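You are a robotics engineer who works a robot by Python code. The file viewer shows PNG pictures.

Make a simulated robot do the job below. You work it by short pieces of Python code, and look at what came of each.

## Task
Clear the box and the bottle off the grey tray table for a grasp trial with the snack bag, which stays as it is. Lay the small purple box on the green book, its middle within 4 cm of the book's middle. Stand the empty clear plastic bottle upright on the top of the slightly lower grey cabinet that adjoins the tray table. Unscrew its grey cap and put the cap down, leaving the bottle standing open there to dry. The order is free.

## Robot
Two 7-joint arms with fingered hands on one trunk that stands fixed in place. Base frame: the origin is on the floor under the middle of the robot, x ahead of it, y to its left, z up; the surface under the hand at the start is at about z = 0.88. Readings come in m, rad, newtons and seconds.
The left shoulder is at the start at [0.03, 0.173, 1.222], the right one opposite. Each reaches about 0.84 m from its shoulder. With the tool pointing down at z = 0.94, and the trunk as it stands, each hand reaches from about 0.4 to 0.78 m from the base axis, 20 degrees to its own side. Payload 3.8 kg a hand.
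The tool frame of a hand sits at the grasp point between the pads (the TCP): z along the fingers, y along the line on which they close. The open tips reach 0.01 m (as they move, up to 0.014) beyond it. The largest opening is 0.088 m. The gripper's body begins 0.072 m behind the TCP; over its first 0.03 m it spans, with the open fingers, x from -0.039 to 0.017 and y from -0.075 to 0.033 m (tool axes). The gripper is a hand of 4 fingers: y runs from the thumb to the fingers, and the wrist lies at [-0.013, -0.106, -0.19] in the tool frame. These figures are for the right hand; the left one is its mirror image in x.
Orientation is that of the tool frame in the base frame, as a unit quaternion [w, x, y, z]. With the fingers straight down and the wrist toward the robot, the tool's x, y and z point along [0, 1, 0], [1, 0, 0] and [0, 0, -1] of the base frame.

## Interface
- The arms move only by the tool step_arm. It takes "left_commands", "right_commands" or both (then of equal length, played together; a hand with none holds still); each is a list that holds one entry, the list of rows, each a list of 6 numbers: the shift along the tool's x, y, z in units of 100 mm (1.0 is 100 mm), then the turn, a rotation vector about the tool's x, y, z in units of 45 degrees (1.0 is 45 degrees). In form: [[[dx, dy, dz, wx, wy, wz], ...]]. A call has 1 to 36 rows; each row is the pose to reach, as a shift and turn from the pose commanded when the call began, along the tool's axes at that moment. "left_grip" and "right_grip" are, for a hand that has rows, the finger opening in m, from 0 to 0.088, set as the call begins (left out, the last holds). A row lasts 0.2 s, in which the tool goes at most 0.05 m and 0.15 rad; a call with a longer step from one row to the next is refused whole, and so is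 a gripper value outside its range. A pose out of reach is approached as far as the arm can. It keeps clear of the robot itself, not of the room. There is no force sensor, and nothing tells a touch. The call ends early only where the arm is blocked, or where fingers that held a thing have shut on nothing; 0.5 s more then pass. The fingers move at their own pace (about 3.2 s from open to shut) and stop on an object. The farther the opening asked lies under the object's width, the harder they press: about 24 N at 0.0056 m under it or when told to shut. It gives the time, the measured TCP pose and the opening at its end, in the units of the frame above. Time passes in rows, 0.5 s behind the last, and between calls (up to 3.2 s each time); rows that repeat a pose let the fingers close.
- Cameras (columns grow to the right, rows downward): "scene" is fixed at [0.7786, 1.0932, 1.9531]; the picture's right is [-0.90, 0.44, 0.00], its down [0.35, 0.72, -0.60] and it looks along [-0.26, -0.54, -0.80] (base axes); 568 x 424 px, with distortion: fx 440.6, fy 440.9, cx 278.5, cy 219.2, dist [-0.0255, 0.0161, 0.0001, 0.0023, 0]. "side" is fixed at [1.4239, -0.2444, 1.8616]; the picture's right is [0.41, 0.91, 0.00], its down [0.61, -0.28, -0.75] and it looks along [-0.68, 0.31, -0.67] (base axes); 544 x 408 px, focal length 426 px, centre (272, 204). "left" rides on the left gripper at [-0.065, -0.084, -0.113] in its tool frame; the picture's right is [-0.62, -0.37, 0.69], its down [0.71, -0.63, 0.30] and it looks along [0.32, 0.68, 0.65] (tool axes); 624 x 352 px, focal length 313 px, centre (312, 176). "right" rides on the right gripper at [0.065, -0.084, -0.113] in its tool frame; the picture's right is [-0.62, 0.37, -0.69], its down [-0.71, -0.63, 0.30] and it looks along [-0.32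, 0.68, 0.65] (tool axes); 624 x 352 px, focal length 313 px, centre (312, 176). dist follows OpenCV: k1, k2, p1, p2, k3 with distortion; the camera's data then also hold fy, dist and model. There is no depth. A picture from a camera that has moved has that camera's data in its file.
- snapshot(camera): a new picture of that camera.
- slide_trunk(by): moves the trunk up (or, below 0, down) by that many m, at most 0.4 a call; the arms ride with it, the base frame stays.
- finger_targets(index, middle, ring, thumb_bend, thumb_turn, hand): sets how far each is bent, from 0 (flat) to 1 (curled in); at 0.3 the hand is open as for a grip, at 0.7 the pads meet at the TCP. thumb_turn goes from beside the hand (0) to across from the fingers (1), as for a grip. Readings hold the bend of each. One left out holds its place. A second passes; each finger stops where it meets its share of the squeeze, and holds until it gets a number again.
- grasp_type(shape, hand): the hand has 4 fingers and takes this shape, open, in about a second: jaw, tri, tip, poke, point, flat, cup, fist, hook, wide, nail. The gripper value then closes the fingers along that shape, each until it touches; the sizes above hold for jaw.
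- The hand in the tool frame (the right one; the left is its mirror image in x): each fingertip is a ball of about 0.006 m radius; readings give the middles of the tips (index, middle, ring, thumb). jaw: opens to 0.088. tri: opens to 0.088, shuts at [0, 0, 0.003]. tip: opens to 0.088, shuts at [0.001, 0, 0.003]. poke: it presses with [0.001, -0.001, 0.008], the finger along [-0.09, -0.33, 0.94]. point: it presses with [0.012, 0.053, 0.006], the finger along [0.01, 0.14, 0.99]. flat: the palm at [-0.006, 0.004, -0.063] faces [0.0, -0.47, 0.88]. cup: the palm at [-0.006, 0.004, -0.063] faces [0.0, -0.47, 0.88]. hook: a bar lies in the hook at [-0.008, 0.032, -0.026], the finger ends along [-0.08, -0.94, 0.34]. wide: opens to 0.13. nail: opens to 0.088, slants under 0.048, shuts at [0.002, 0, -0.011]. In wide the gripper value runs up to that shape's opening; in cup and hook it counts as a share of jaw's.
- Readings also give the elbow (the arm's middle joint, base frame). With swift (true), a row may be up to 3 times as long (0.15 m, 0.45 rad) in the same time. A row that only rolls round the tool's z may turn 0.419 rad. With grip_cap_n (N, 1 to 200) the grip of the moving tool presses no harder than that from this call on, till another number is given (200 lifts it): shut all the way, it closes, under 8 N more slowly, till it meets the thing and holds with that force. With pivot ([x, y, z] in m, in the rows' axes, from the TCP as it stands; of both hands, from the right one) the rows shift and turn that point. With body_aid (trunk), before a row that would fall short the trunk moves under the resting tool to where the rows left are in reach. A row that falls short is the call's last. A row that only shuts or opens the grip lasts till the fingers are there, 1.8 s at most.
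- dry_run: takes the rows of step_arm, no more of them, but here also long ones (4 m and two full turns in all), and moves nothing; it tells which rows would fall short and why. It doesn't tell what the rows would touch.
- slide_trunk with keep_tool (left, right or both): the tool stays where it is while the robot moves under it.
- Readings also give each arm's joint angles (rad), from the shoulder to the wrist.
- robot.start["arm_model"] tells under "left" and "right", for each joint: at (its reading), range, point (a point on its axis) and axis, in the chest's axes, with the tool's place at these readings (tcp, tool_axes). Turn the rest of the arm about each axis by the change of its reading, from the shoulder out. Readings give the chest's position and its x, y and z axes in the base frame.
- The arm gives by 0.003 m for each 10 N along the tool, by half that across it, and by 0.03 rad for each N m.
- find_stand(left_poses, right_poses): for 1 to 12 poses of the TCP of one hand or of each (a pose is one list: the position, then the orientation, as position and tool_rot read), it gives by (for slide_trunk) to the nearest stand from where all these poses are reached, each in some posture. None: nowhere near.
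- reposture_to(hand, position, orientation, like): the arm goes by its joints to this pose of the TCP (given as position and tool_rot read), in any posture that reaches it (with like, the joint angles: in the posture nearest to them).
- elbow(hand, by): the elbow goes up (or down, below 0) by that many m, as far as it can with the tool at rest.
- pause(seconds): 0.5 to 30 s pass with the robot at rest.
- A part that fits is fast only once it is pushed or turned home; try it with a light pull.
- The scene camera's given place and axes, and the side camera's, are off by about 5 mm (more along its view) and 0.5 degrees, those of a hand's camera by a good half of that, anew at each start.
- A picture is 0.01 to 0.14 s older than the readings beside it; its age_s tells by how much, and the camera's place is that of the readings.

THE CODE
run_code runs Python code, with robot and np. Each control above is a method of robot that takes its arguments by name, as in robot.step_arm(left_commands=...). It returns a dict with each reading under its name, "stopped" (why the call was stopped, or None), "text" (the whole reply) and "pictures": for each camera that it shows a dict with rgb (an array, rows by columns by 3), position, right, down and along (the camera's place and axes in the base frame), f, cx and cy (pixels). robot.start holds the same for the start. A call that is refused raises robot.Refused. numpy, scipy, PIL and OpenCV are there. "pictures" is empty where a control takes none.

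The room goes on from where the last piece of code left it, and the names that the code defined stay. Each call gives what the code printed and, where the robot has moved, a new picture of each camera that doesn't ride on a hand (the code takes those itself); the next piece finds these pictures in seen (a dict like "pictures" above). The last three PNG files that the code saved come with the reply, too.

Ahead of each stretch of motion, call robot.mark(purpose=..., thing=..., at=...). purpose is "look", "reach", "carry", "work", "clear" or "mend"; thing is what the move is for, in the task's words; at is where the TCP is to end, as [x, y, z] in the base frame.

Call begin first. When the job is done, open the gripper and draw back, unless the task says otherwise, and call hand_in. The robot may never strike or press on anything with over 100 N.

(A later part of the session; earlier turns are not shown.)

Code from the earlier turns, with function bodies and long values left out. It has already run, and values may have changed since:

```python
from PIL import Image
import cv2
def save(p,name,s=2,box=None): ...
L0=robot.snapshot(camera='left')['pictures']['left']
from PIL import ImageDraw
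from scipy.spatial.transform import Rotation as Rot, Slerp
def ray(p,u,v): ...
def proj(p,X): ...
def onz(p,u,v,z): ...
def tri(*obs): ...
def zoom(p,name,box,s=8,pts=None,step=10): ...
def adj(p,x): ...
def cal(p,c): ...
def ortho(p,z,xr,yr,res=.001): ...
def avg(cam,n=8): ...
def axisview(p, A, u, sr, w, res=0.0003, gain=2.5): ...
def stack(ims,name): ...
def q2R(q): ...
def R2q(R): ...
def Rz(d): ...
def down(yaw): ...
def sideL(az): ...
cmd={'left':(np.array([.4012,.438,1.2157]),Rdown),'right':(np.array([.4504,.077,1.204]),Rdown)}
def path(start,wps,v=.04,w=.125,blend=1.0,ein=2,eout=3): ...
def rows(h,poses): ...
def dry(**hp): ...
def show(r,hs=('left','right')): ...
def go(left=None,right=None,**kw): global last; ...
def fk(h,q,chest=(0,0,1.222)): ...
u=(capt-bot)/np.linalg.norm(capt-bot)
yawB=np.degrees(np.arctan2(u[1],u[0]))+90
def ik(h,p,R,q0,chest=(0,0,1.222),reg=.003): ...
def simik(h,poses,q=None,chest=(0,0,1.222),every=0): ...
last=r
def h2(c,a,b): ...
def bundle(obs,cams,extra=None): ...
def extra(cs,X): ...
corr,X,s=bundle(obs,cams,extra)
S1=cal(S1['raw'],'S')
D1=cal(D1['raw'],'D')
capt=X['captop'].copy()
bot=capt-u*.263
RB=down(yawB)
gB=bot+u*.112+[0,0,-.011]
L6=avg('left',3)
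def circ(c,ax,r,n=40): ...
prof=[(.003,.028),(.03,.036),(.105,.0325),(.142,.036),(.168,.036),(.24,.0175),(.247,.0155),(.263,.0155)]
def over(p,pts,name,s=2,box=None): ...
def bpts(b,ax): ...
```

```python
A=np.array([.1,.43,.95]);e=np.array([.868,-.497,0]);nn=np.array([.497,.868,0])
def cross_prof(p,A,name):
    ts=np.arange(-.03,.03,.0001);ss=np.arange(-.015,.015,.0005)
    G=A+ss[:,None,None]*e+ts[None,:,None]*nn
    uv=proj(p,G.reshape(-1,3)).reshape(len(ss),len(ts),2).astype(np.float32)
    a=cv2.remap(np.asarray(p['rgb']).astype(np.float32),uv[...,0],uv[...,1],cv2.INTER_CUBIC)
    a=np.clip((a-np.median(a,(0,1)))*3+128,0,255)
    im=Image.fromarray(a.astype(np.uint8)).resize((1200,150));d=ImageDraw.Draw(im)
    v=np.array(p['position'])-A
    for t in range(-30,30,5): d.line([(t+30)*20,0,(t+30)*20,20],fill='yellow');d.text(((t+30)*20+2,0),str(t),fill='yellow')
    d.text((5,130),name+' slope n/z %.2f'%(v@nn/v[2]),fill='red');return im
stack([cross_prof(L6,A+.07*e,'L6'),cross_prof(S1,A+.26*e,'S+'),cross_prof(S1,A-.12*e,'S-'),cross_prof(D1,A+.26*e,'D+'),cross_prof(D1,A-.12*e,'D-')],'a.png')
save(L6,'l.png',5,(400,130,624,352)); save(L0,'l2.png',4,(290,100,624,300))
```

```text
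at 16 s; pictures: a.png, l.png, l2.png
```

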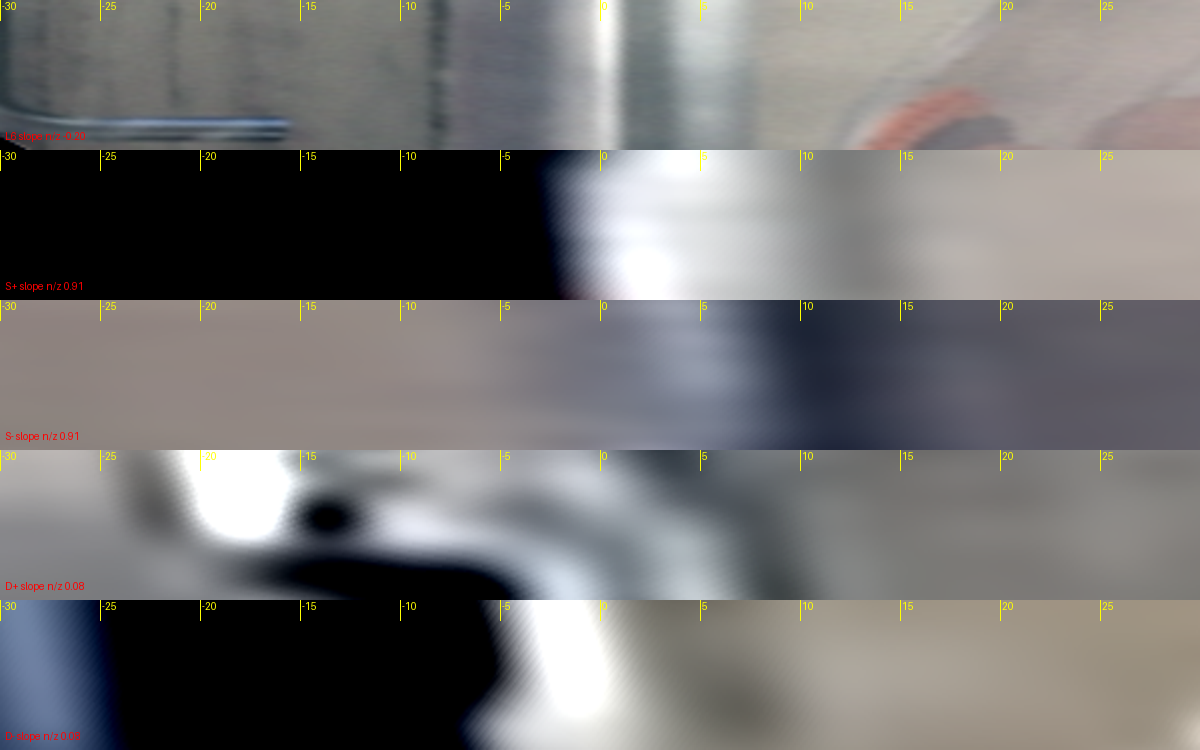

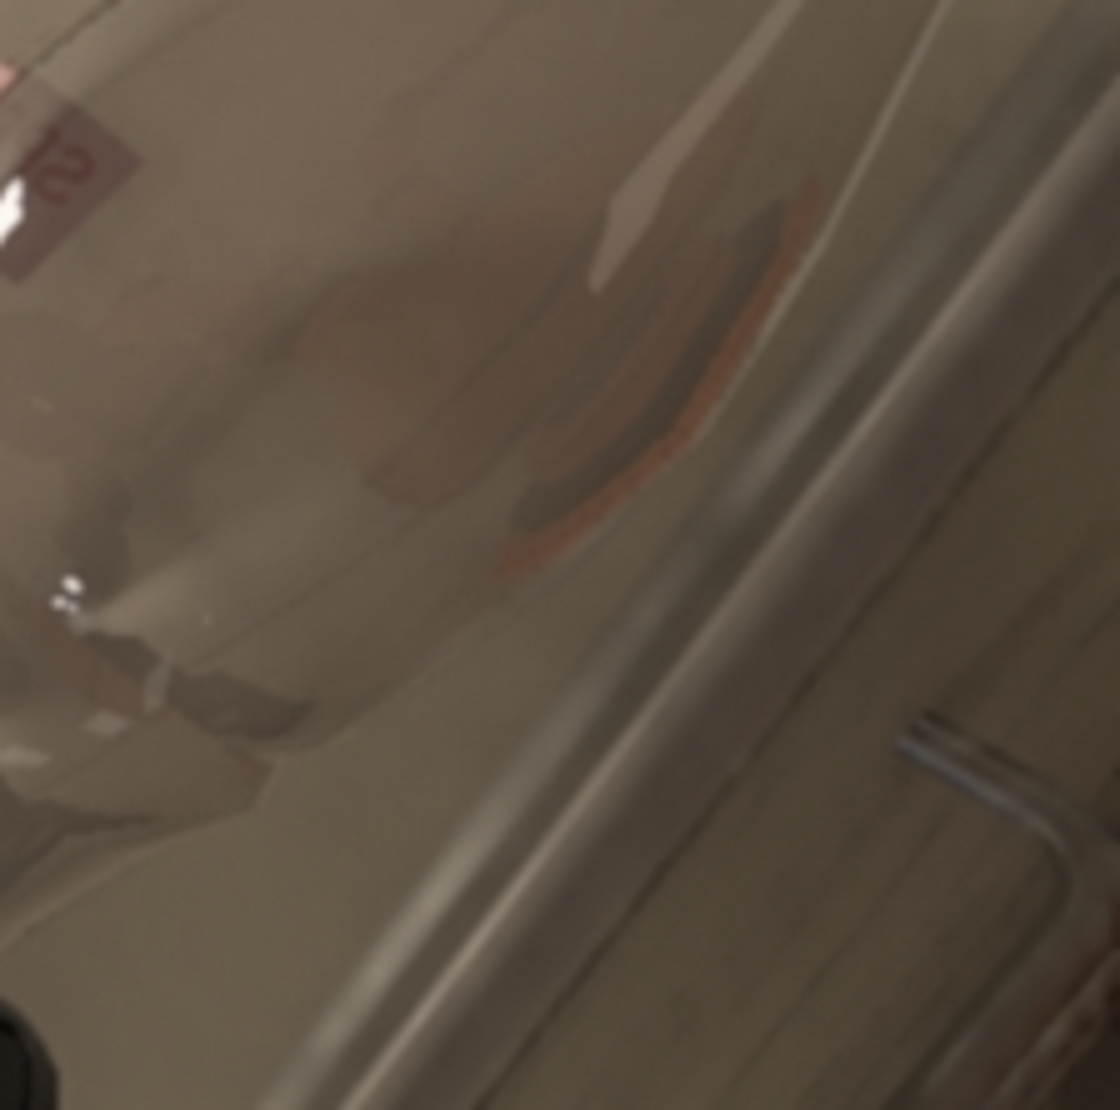

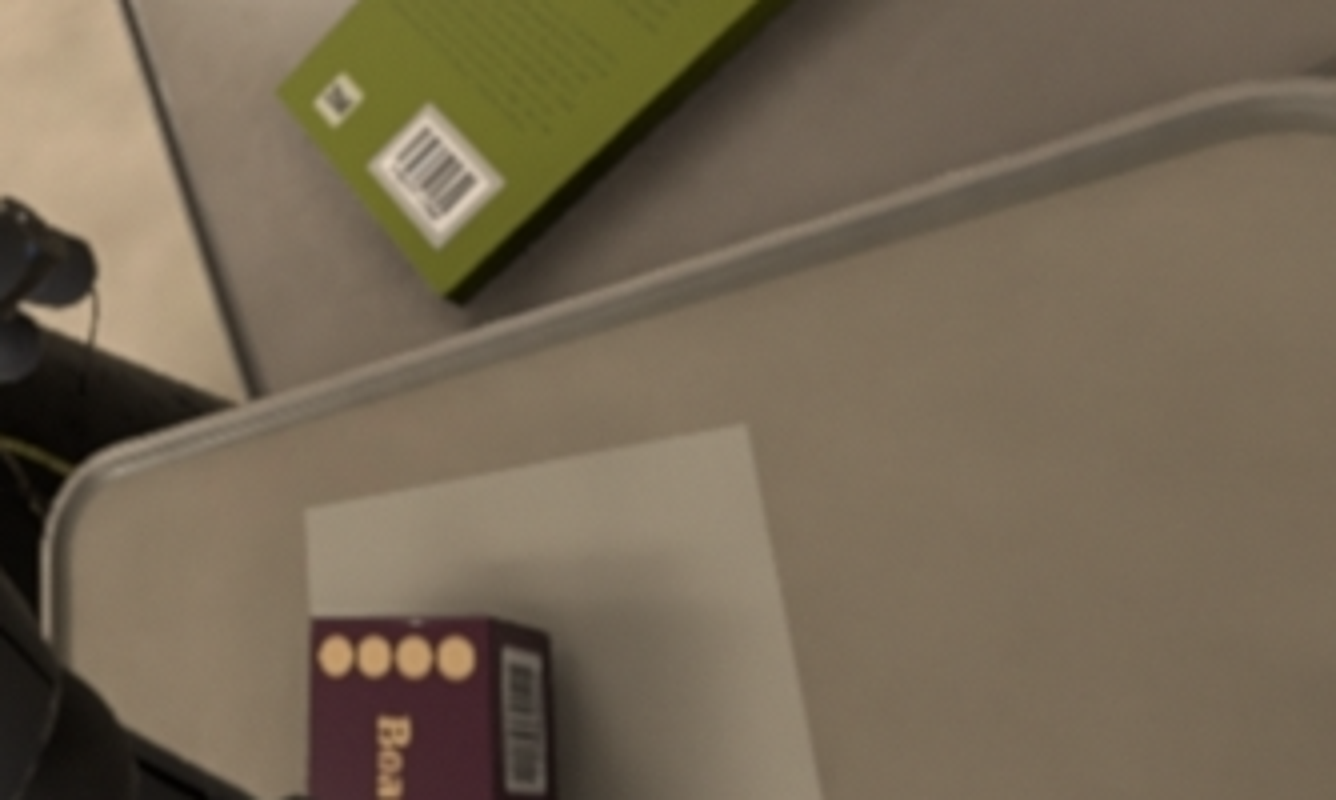

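```python
gB=gB+[.0006,0,0]
go(left=path(cmd['left'],[(gB,RB)],v=.025,ein=1,eout=2))
L7=avg('left',2)
go(left=[cmd['left']],left_grip=0.0,grip_cap_n=18)
L8=avg('left',3);over(L7,bpts(bot,u),'l.png');over(L8,bpts(bot,u),'l2.png')
```

```text
rows 4
t 17.5 stopped None chest [0.0005, 0.0007, 1.3718]
left [0.1566 0.4589 0.9662] err [ 0.0008 -0.001  -0.0003] [-0.19 -0.17  0.1 ] open 0.0875 bend [0.31, 0.3, 0.3, 0.29, 0.97] 
  q [1.178, 0.923, -0.246, 2.332, -0.417, -1.087, -0.124] elbow [0.1264, 0.4773, 1.439] 
  tips [[-0.0053, 0.0492, 0.0036], [0.0089, 0.0505, 0.0038], [0.0231, 0.05, 0.0002], [-0.0001, -0.0507, 0.0011]]
rows 1
t 19.8 stopped None chest [0.0006, 0.0006, 1.3718]
left [0.1567 0.4588 0.9665] err [ 0.0009 -0.0011  0.    ] [-0.19 -0.17  0.1 ] open 0.0699 bend [0.38, 0.47, 0.46, 0.36, 0.99] 
  q [1.178, 0.923, -0.246, 2.332, -0.417, -1.087, -0.124] elbow [0.1264, 0.4773, 1.439] 
  tips [[-0.006, 0.0392, 0.0056], [0.0099, 0.0308, 0.0034], [0.0235, 0.0318, 0.0008], [-0.0007, -0.0381, 0.0039]]
at 20 s; pictures: scene, side, l.png, l2.png
```

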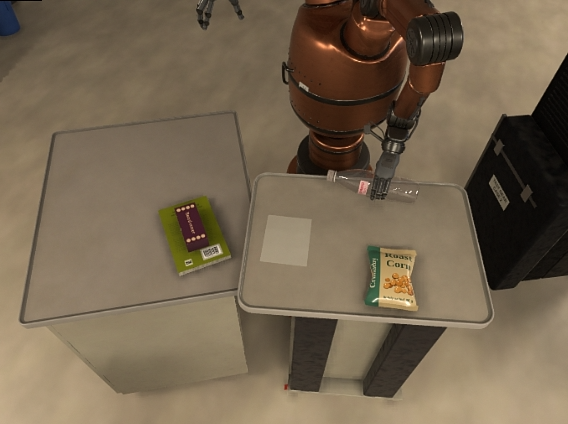

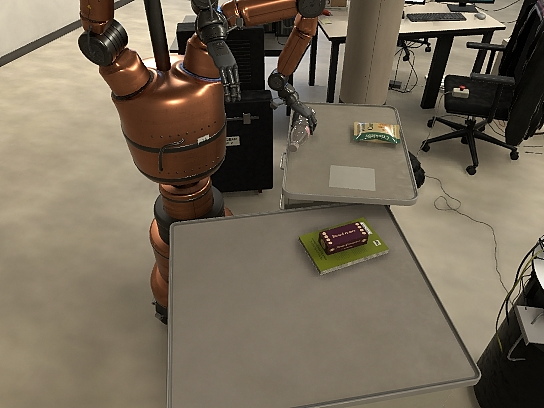

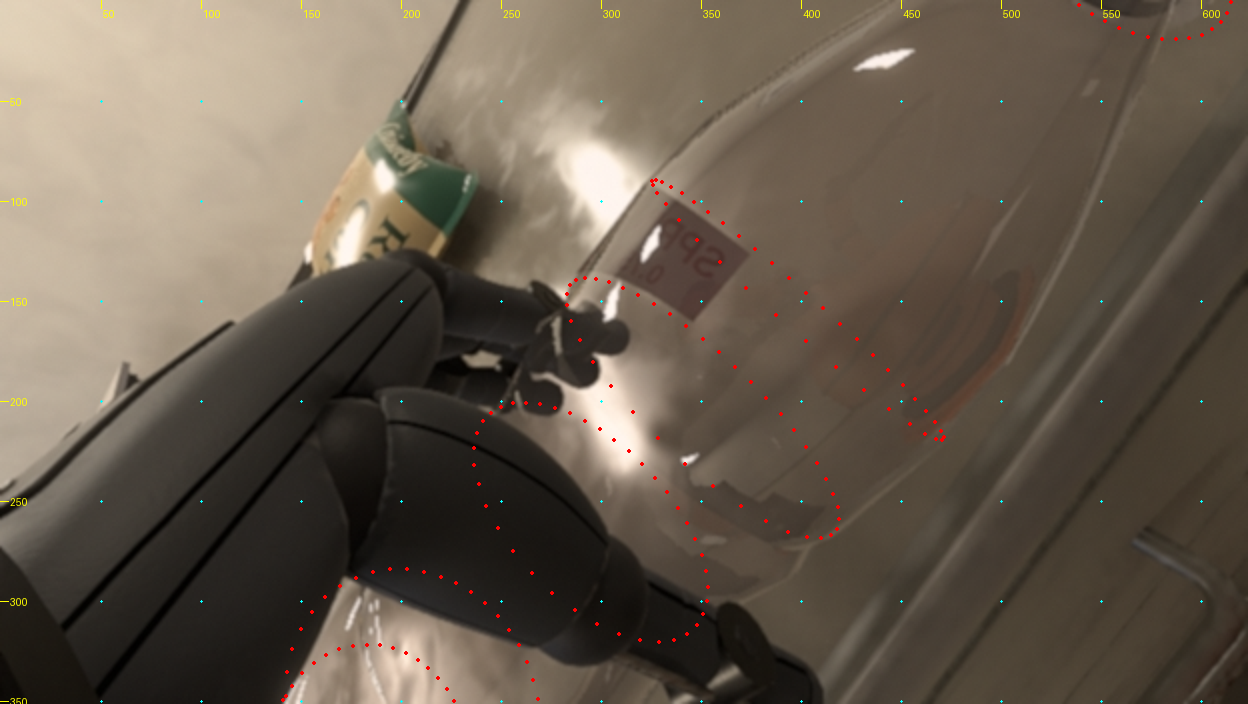

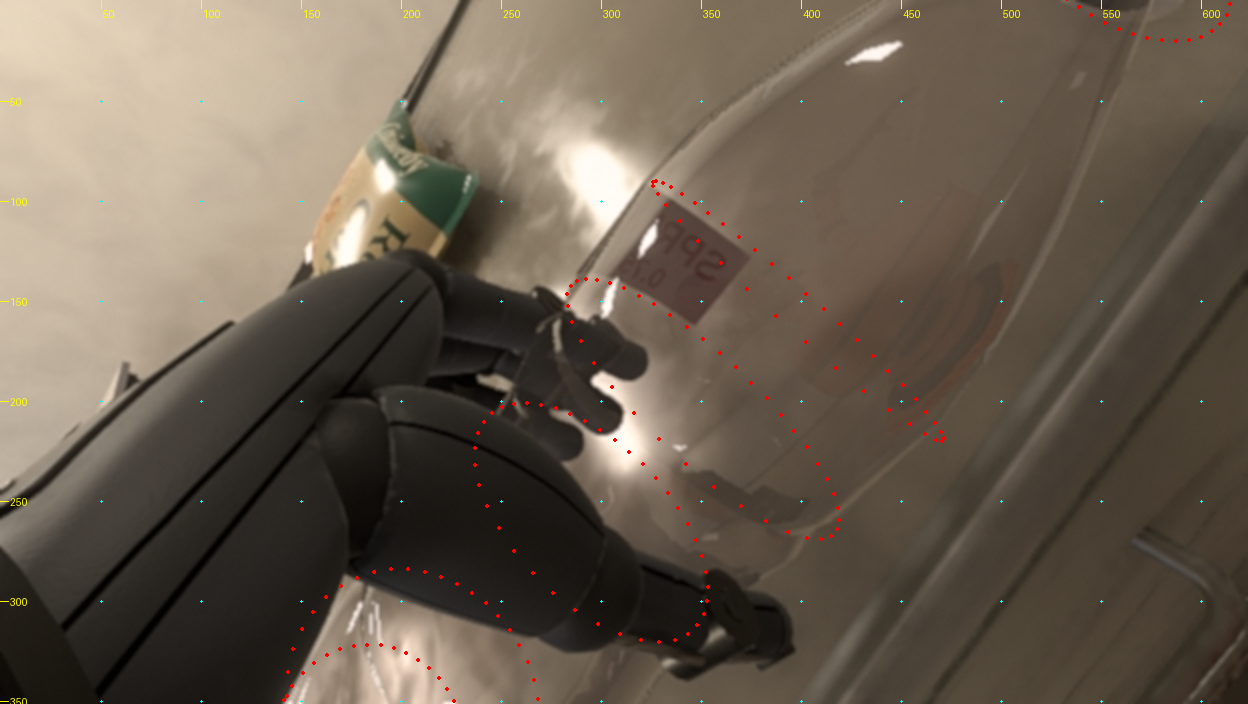

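```python
S2=avg('scene',8);D2=avg('side',8)
a,n1=axisview(S2,bot,u,(-.04,.3),.06);b,n2=axisview(D2,bot,u,(-.04,.3),.06);c,_=axisview(S1,bot,u,(-.04,.3),.06);print(n1,n2)
stack([a,c,b],'a.png')
```

```text
[ 0.5131  0.5306 -0.6747] [ 0.6393  0.6611 -0.3928]
at 20 s; pictures: a.png
```

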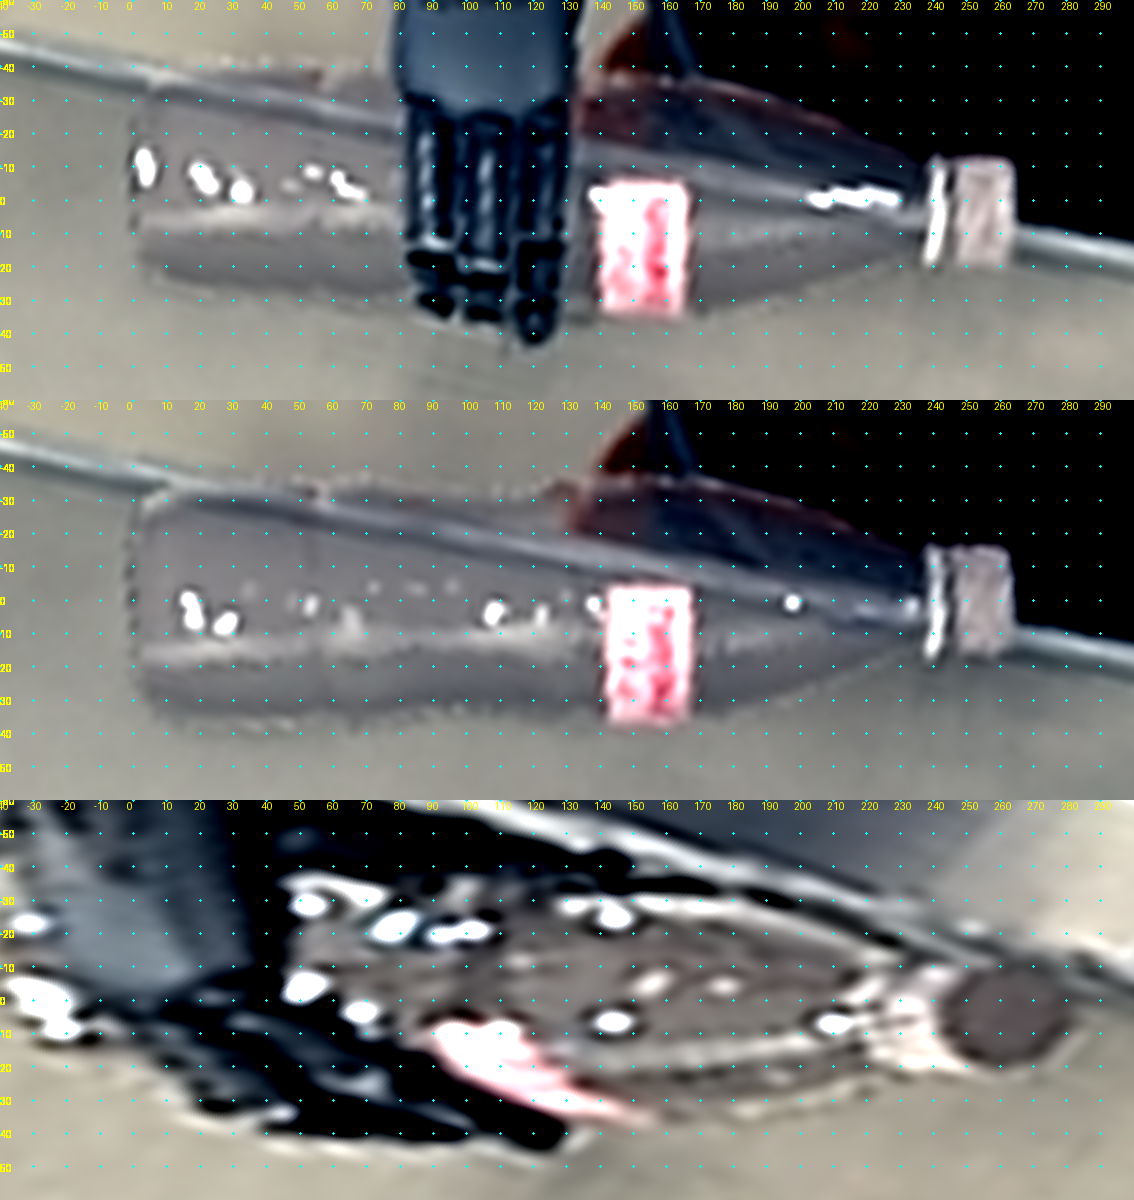

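```python
nh=np.array([-u[1],u[0],0]);b2=bot-.009*nh;c2=capt+.0047*nh;u2=(c2-b2)/np.linalg.norm(c2-b2)
pg=np.array(last['left_position']);b_t=RB.inv().apply(b2-pg);a_t=RB.inv().apply(u2);print(b_t,a_t)
def align(a,b):
    c=np.cross(a,b);s=np.linalg.norm(c);return Rot.from_rotvec(c/max(s,1e-9)*np.arctan2(s,np.dot(a,b)))
B=np.array([.52,.01,.881]);Rs=sideL(-57);Rs=align(Rs.apply(a_t),[0,0,1])*Rs
tc=B-Rs.apply(b_t);Rm=Slerp([0,1],Rot.concatenate([RB,Rs]))
W=[(gB+[0.004,0.004,.07],RB),(np.r_[.36,.32,1.125],Rm(.55)),(tc+[-.01,.03,.105],Rs),(tc+[0,0,.025],Rs)]
p=path(cmd['left'],W,v=.035,w=.11,blend=.9,eout=4)
for a,R in p: print(a,a+R.apply(b_t),bpts(a+R.apply(b_t),R.apply(a_t))[:,2].min().round(3),a+R.apply([.013,-.106,-.19]))
r=dry(left=p)
if 'every row is in reach' in r['text']:
    robot.mark(purpose='carry',thing='clear plastic bottle',at=tc.tolist())
    go(left=p)
    L9=avg('left',3);S3=avg('scene',8);D3=avg('side',8);R3=avg('right',3)
    a,R=np.array(last['left_position']),q2R(last['left_tool_rot']);b3=a+R.apply(b_t);u3=R.apply(a_t)
    over(L9,bpts(b3,u3),'l.png');over(R3,bpts(b3,u3),'r.png')
    a,n1=axisview(S3,b3,u3,(-.06,.3),.06);b,n2=axisview(D3,b3,u3,(-.06,.3),.06);print(n1,n2);stack([a,b],'a.png')
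```

```text
[ 0.1139 -0.0093 -0.011 ] [-0.9986  0.052   0.    ]
[0.1564 0.4605 0.9777] [0.0681 0.533  0.9887] 0.953 [0.0734 0.3934 1.1677]
[0.158  0.4616 1.0001] [0.0697 0.5341 1.011 ] 0.975 [0.0748 0.3946 1.1901]
[0.1665 0.4583 1.032 ] [0.0784 0.5314 1.0395] 1.004 [0.0793 0.396  1.2218]
[0.1896 0.4425 1.0494] [0.1023 0.5169 1.0458] 1.014 [0.0895 0.3954 1.2372]
[0.2139 0.425  1.0604] [0.1283 0.5    1.0449] 1.017 [0.1004 0.3942 1.244 ]
[0.2381 0.4076 1.0711] [0.1551 0.4821 1.0439] 1.018 [0.112  0.3928 1.2482]
[0.2624 0.3901 1.0819] [0.1828 0.4632 1.0432] 1.019 [0.1242 0.391  1.2504]
[0.2867 0.3727 1.0926] [0.2111 0.4434 1.0429] 1.02 [0.1374 0.3886 1.2506]
[0.3109 0.3553 1.1033] [0.2402 0.4226 1.0431] 1.023 [0.1515 0.3855 1.2488]
[0.3352 0.3375 1.1139] [0.2699 0.4007 1.0438] 1.025 [0.1668 0.3811 1.2452]
[0.3588 0.3158 1.1217] [0.2994 0.374  1.0427] 1.027 [0.1828 0.3714 1.2375]
[0.3776 0.2878 1.1221] [0.3233 0.3416 1.0364] 1.022 [0.1963 0.3524 1.2244]
[0.394  0.2585 1.1197] [0.3445 0.3079 1.0287] 1.016 [0.2088 0.3302 1.2094]
[0.4103 0.229  1.1171] [0.3657 0.2738 1.0213] 1.011 [0.2218 0.3072 1.1939]
[0.4265 0.1996 1.1146] [0.387  0.2394 1.0145] 1.006 [0.2356 0.2835 1.1779]
[0.4428 0.1701 1.1121] [0.4085 0.2047 1.0081] 1.002 [0.25   0.2591 1.1614]
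[0.4591 0.1407 1.1095] [0.4301 0.1698 1.0023] 0.998 [0.2652 0.2339 1.1447]
[0.4753 0.1112 1.107 ] [0.4518 0.1347 0.9971] 0.995 [0.2811 0.2079 1.1277]
[0.4916 0.0818 1.1044] [0.4736 0.0994 0.9924] 0.992 [0.2977 0.1812 1.1105]
[0.5076 0.0525 1.1002] [0.495  0.0642 0.9867] 0.988 [0.3148 0.1537 1.092 ]
[0.5198 0.0281 1.0819] [0.5105 0.036  0.9678] 0.971 [0.3279 0.13   1.0646]
[0.524  0.0168 1.0578] [0.5152 0.0243 0.9436] 0.947 [0.3323 0.1189 1.0394]
[0.5264 0.0096 1.039 ] [0.5176 0.0171 0.9248] 0.928 [0.3347 0.1117 1.0205]
[0.528  0.0049 1.0265] [0.5192 0.0124 0.9123] 0.915 [0.3363 0.107  1.008 ]
[0.5288 0.0026 1.0202] [0.52  0.01  0.906] 0.909 [0.3371 0.1046 1.0017]
every row is in reach
left fingertips at the last pose, as now bent (base frame): [[0.564, 0.019, 1.028], [0.557, 0.017, 1.013], [0.558, 0.02, 1.0], [0.5, -0.022, 1.019]]
rows 25
t 25.3 stopped None chest [0.0007, 0.0005, 1.3718]
left [0.5289 0.003  1.02  ] err [ 0.0001  0.0004 -0.0002] [ 0.    0.05 -0.16] open 0.0683 bend [0.39, 0.47, 0.46, 0.37, 0.99] 
  q [0.689, 1.794, 0.457, 1.588, -0.976, -1.22, 0.745] elbow [0.2744, 0.3132, 1.2142] 
  tips [[-0.0046, 0.0379, 0.0051], [0.0091, 0.0311, 0.0043], [0.0235, 0.0318, 0.0008], [0.0002, -0.0379, 0.0045]]
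[ 0.9728 -0.2318 -0.0009] [-0.2705 -0.9627  0.0002]
at 25 s; pictures: scene, side, l.png, r.png, a.png
```

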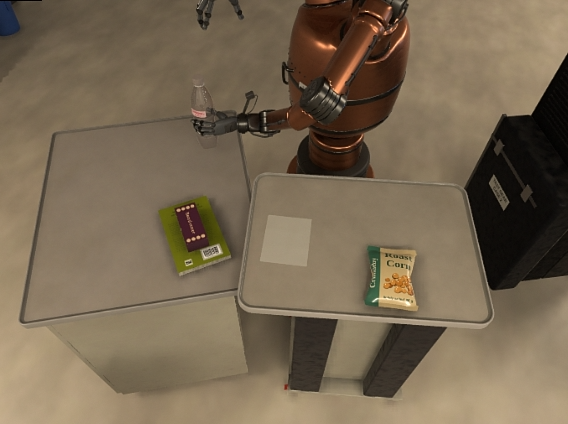

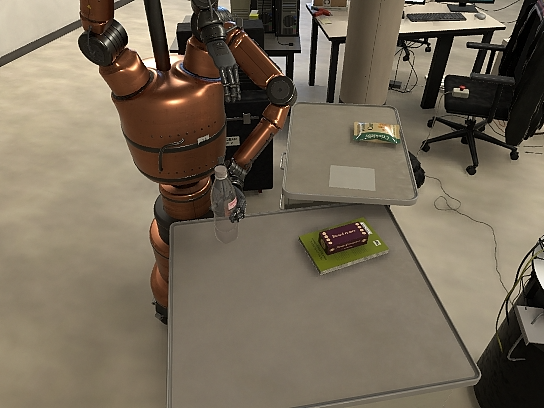

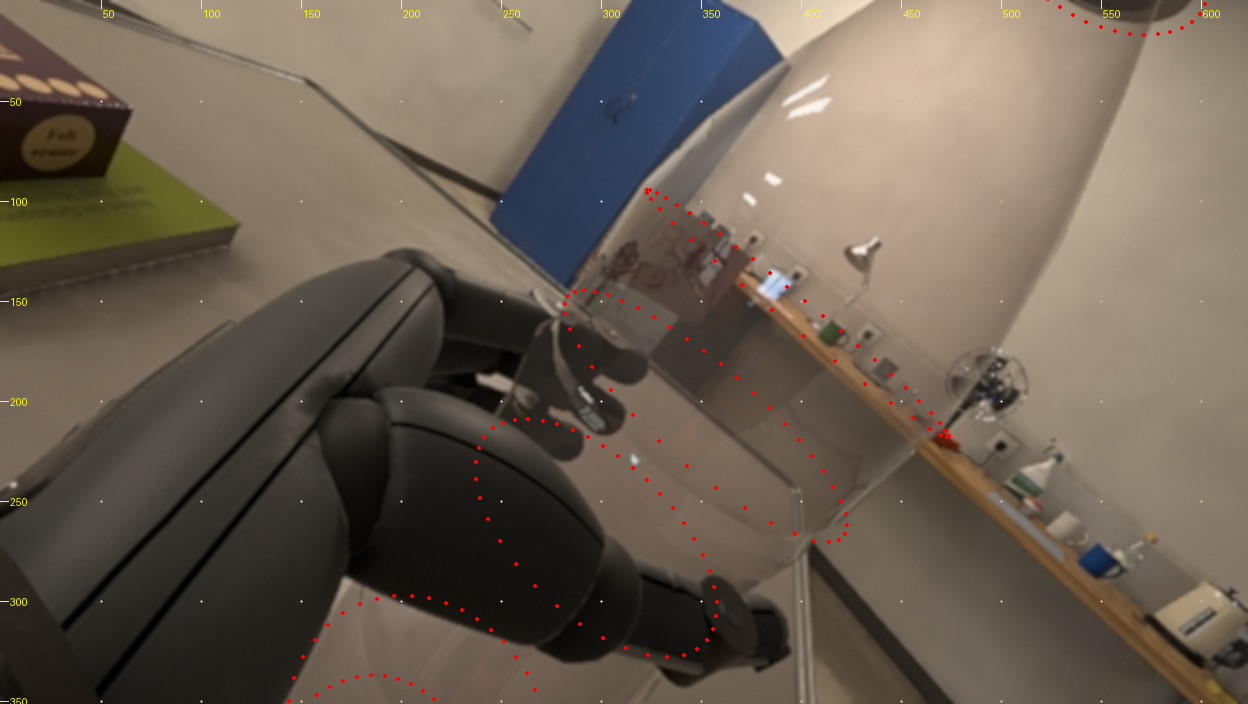

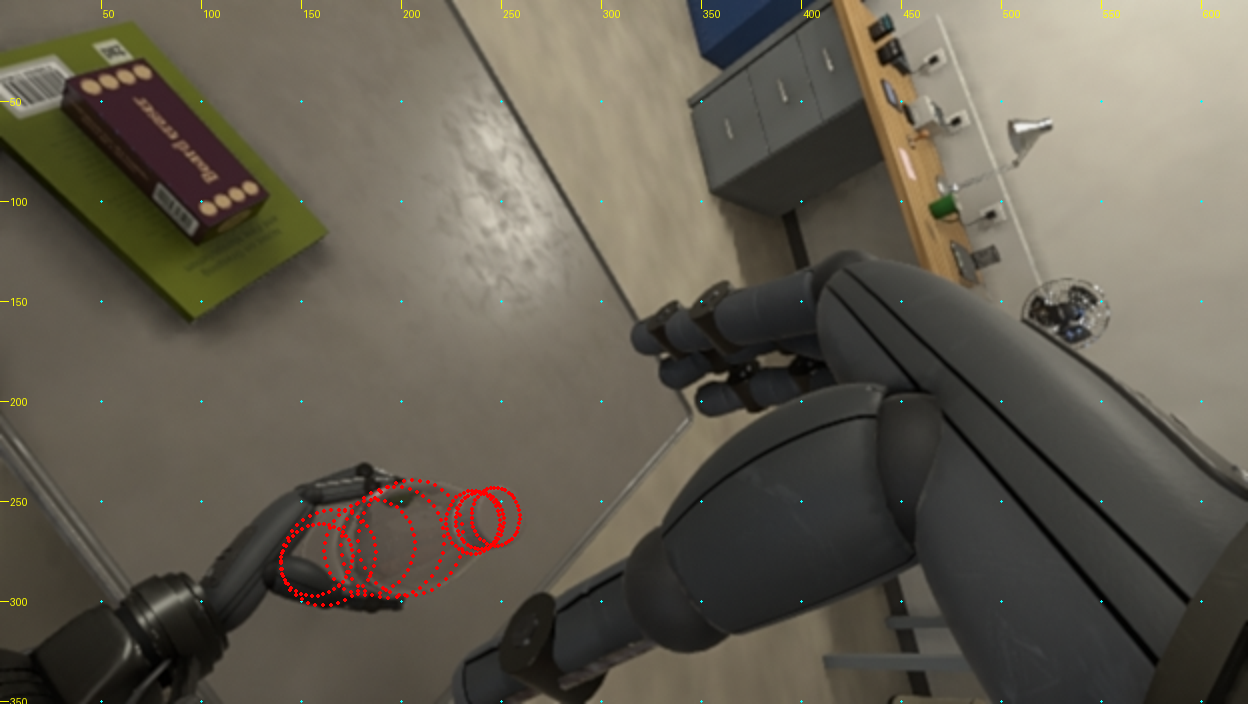

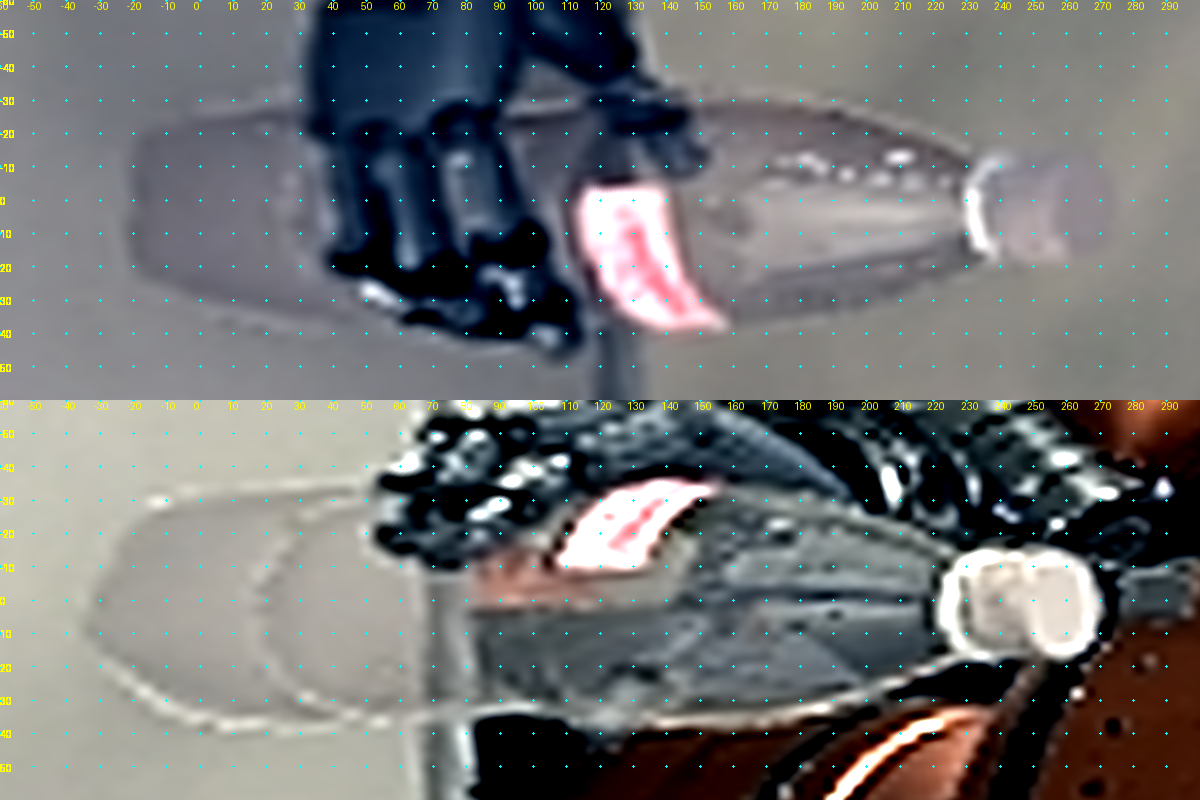

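```python
A=X['bookA'];pts=np.array([A+[0,0,-k*.005] for k in range(6)])
over(L9,pts,'a.png',10,(50,85,135,145))
c3=b3+u3*.263
over(R3,np.array([c3]),'b.png',12,(210,230,275,285))
over(D3,np.array([c3]),'c.png',20,(205,155,240,190))
```

```text
at 25 s; pictures: a.png, b.png, c.png
```

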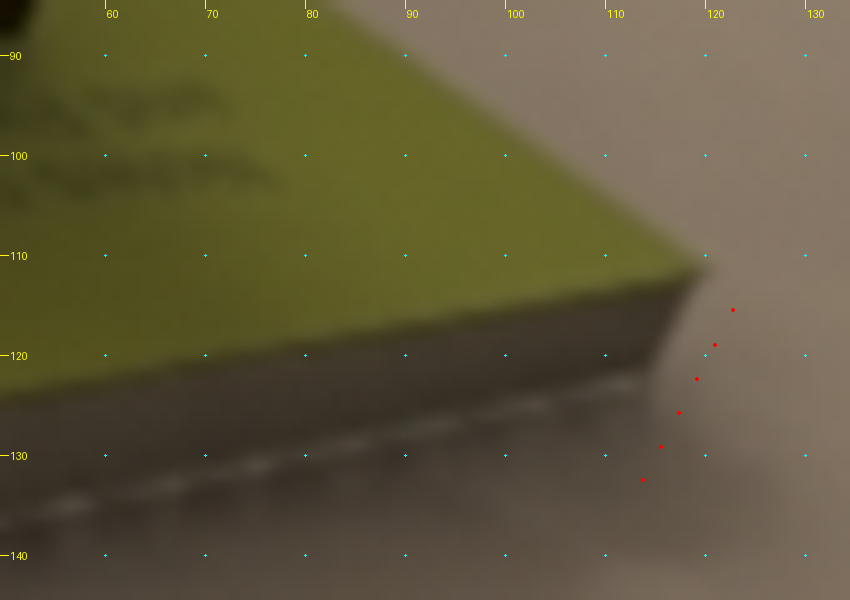

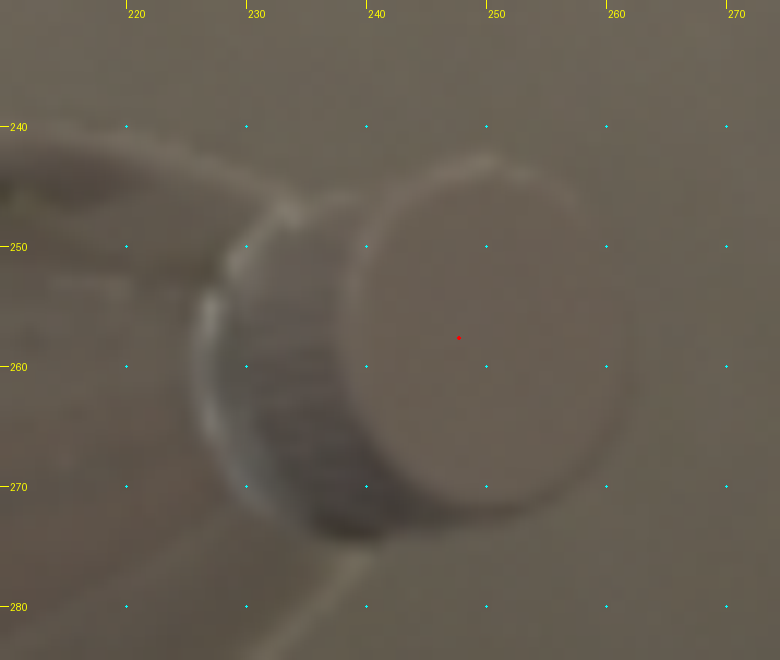

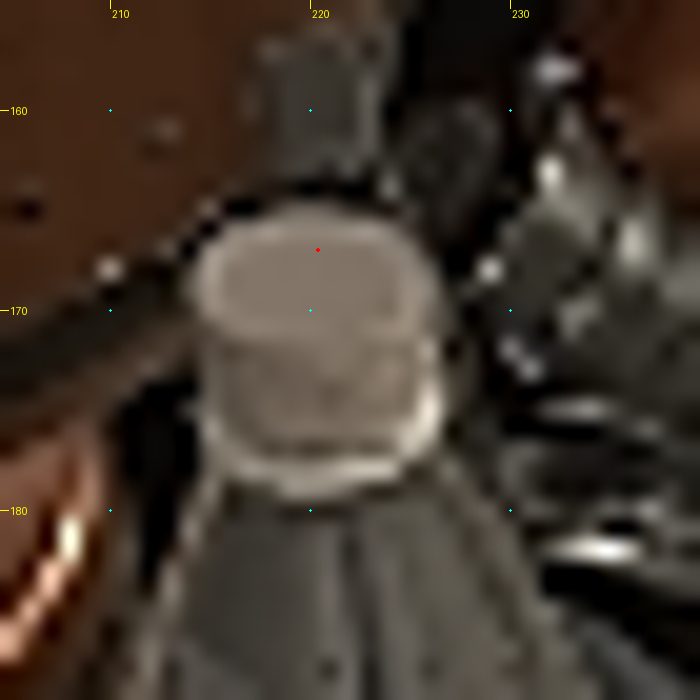

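```python
print(tri((R3,250.3,257.3),(D3,220.1,168.3)))
tcp=cmd['left'][0]+[0,0,-.027]
robot.mark(purpose='carry',thing='clear plastic bottle',at=tcp.tolist())
go(left=path(cmd['left'],[(tcp,Rs)],v=.01,ein=1,eout=3))
L10=avg('left',3);S4=avg('scene',8);D4=avg('side',8);R4=avg('right',3)
a,R=np.array(last['left_position']),q2R(last['left_tool_rot']);b4=a+R.apply(b_t);u4=R.apply(a_t);print(b4,u4)
over(L10,bpts(b4,u4),'l.png');over(R4,np.array([b4+u4*.263]),'r.png',12,(200,235,265,290))
a,n1=axisview(S4,b4,u4,(-.06,.3),.06);b,n2=axisview(D4,b4,u4,(-.06,.3),.06);stack([a,b],'a.png')
```

```text
(array([0.5234, 0.0079, 1.1676]), [0.0005, 0.0005])
rows 5
t 26.8 stopped None chest [0.0006, 0.0005, 1.3719]
left [0.529  0.0022 0.9939] err [ 0.0002 -0.0004  0.0007] [-0.11  0.02 -0.05] open 0.0687 bend [0.39, 0.47, 0.46, 0.37, 0.99] 
  q [0.681, 1.859, 0.433, 1.48, -1.014, -1.218, 0.801] elbow [0.272, 0.3004, 1.1977] 
  tips [[-0.0049, 0.0398, 0.0052], [0.0091, 0.0311, 0.0043], [0.023, 0.0332, 0.0013], [-0.0008, -0.0372, 0.0037]]
[0.5202 0.0094 0.8797] [0.0004 0.0019 1.    ]
at 27 s; pictures: scene, side, l.png, r.png, a.png
```

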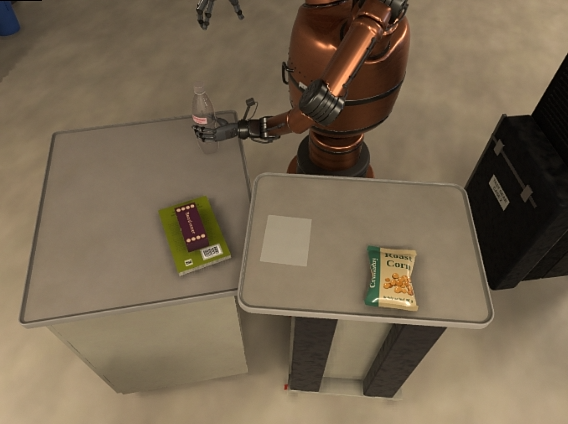

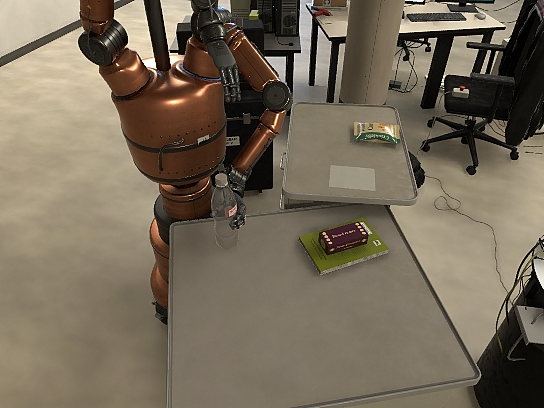

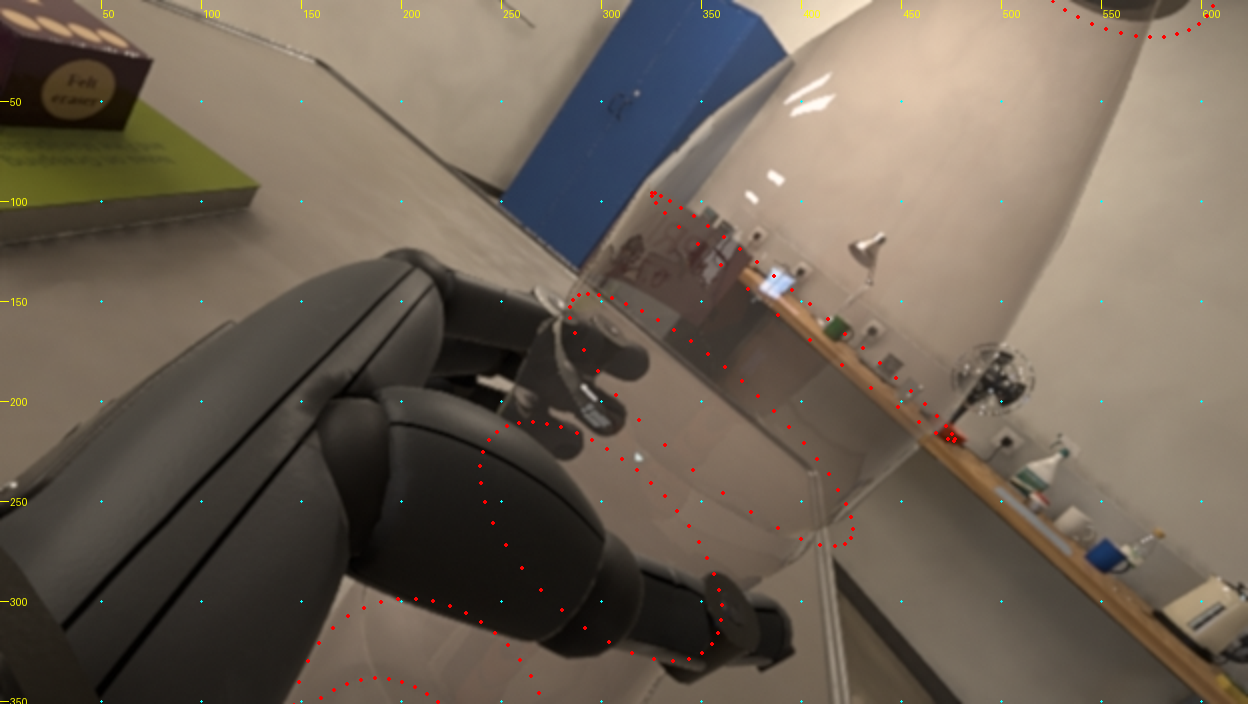

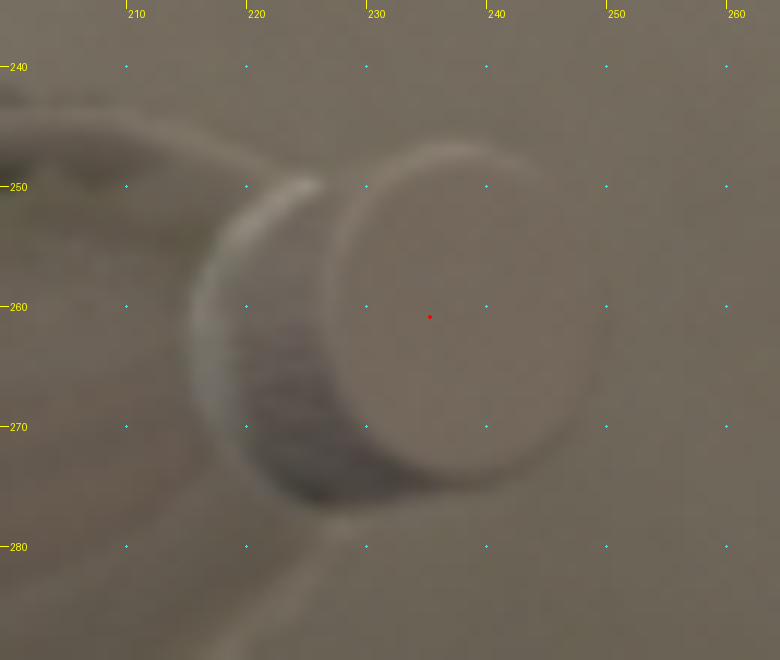

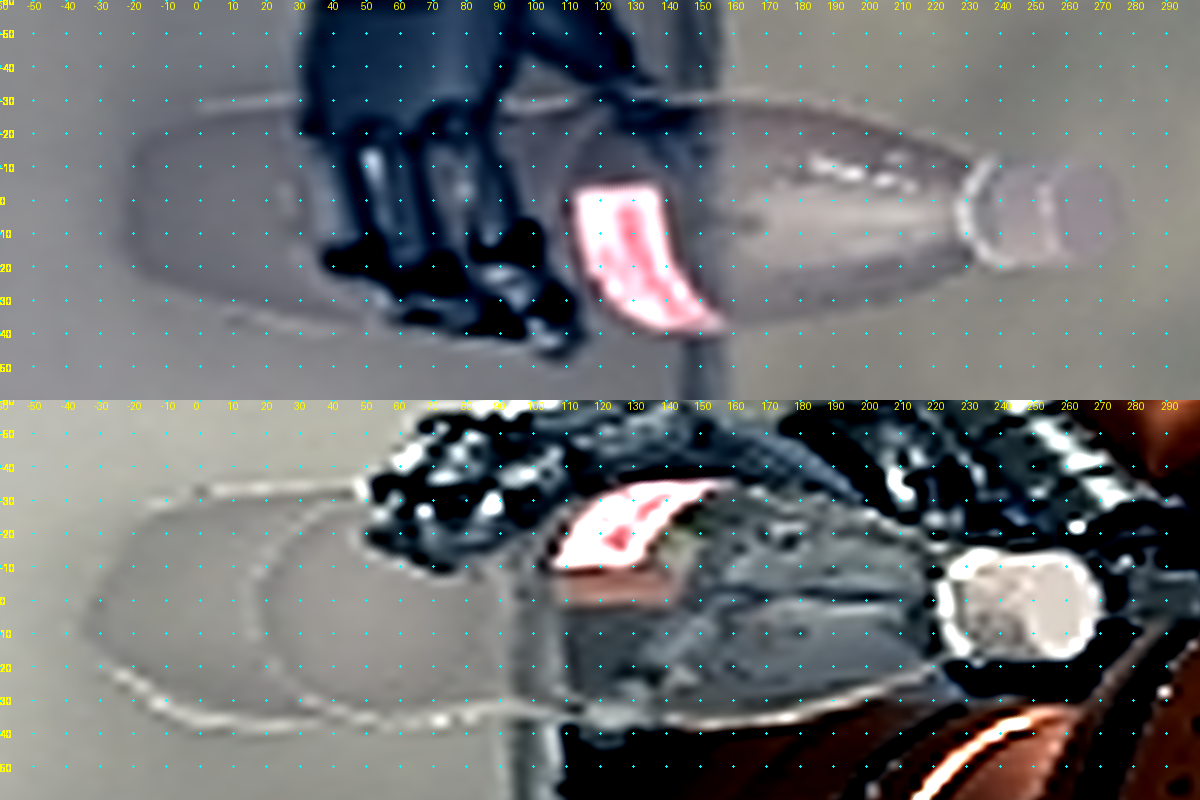

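```python
C=onz(R4,238,260.4,1.1418);print(C)
a0=-115
cmd['right']=(cmd['right'][0]+[.0004,.0006,-.001],cmd['right'][1])
def cappose(a,dz=0): return (C+[0,0,-.0055+dz]-down(a).apply([-.001,0,0]),down(a))
p=path(cmd['right'],[cappose(a0+12,.07),cappose(a0,.028)],v=.035,w=.14,blend=.8)
r=dry(right=p+[cappose(a0)]+[cappose(a) for a in range(a0+20,186,20)])
robot.mark(purpose='reach',thing='grey cap',at=cappose(a0)[0].tolist())
r=robot.grasp_type(shape='tri',hand='right')
go(right=p,right_grip=.055)
R5=avg('right',4);S5=avg('scene',6);D5=avg('side',6)
def cpts(C): return np.vstack([C[None],circ(C,[0,0,1],.0155),circ(C-[0,0,.016],[0,0,1],.0155)])
over(R5,cpts(C),'r.png');over(R5,cpts(C),'r2.png',7,(200,180,340,310))
```

```text
[0.5233 0.0071 1.1418]
right hand would fall short: row 33 (row 33: joint 6 at its end (1 is at the shoulder); short by 0.001 m and 0.559 rad; no clear posture reaches the last pose from here; it does with the tool turned by [0.017, -0.262, 0.0] rad about the base axes; with body_aid the robot looks for a place from which the rows are in reach)
right fingertips at the last pose, as now bent (base frame): [[0.475, -0.004, 1.135], [0.473, 0.01, 1.134], [0.471, 0.024, 1.137], [0.573, 0.01, 1.136]]
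rows 17
t 31.5 stopped None chest [0.0007, 0.0005, 1.3718]
right [0.5241 0.0049 1.163 ] err [-0.0001 -0.0018 -0.0013] [ 0.14  0.09 -0.18] open 0.0572 bend [0.45, 0.45, 0.95, 0.44, 0.99] 
  q [-0.588, 1.391, -0.351, 0.819, -0.333, 1.646, 2.555] elbow [0.307, -0.0222, 1.452] 
  tips [[0.0065, 0.0333, 0.004], [-0.0063, 0.034, 0.0031], [-0.0218, -0.0061, -0.0466], [0.0001, -0.0335, 0.003]]
at 31 s; pictures: scene, side, r.png, r2.png
```

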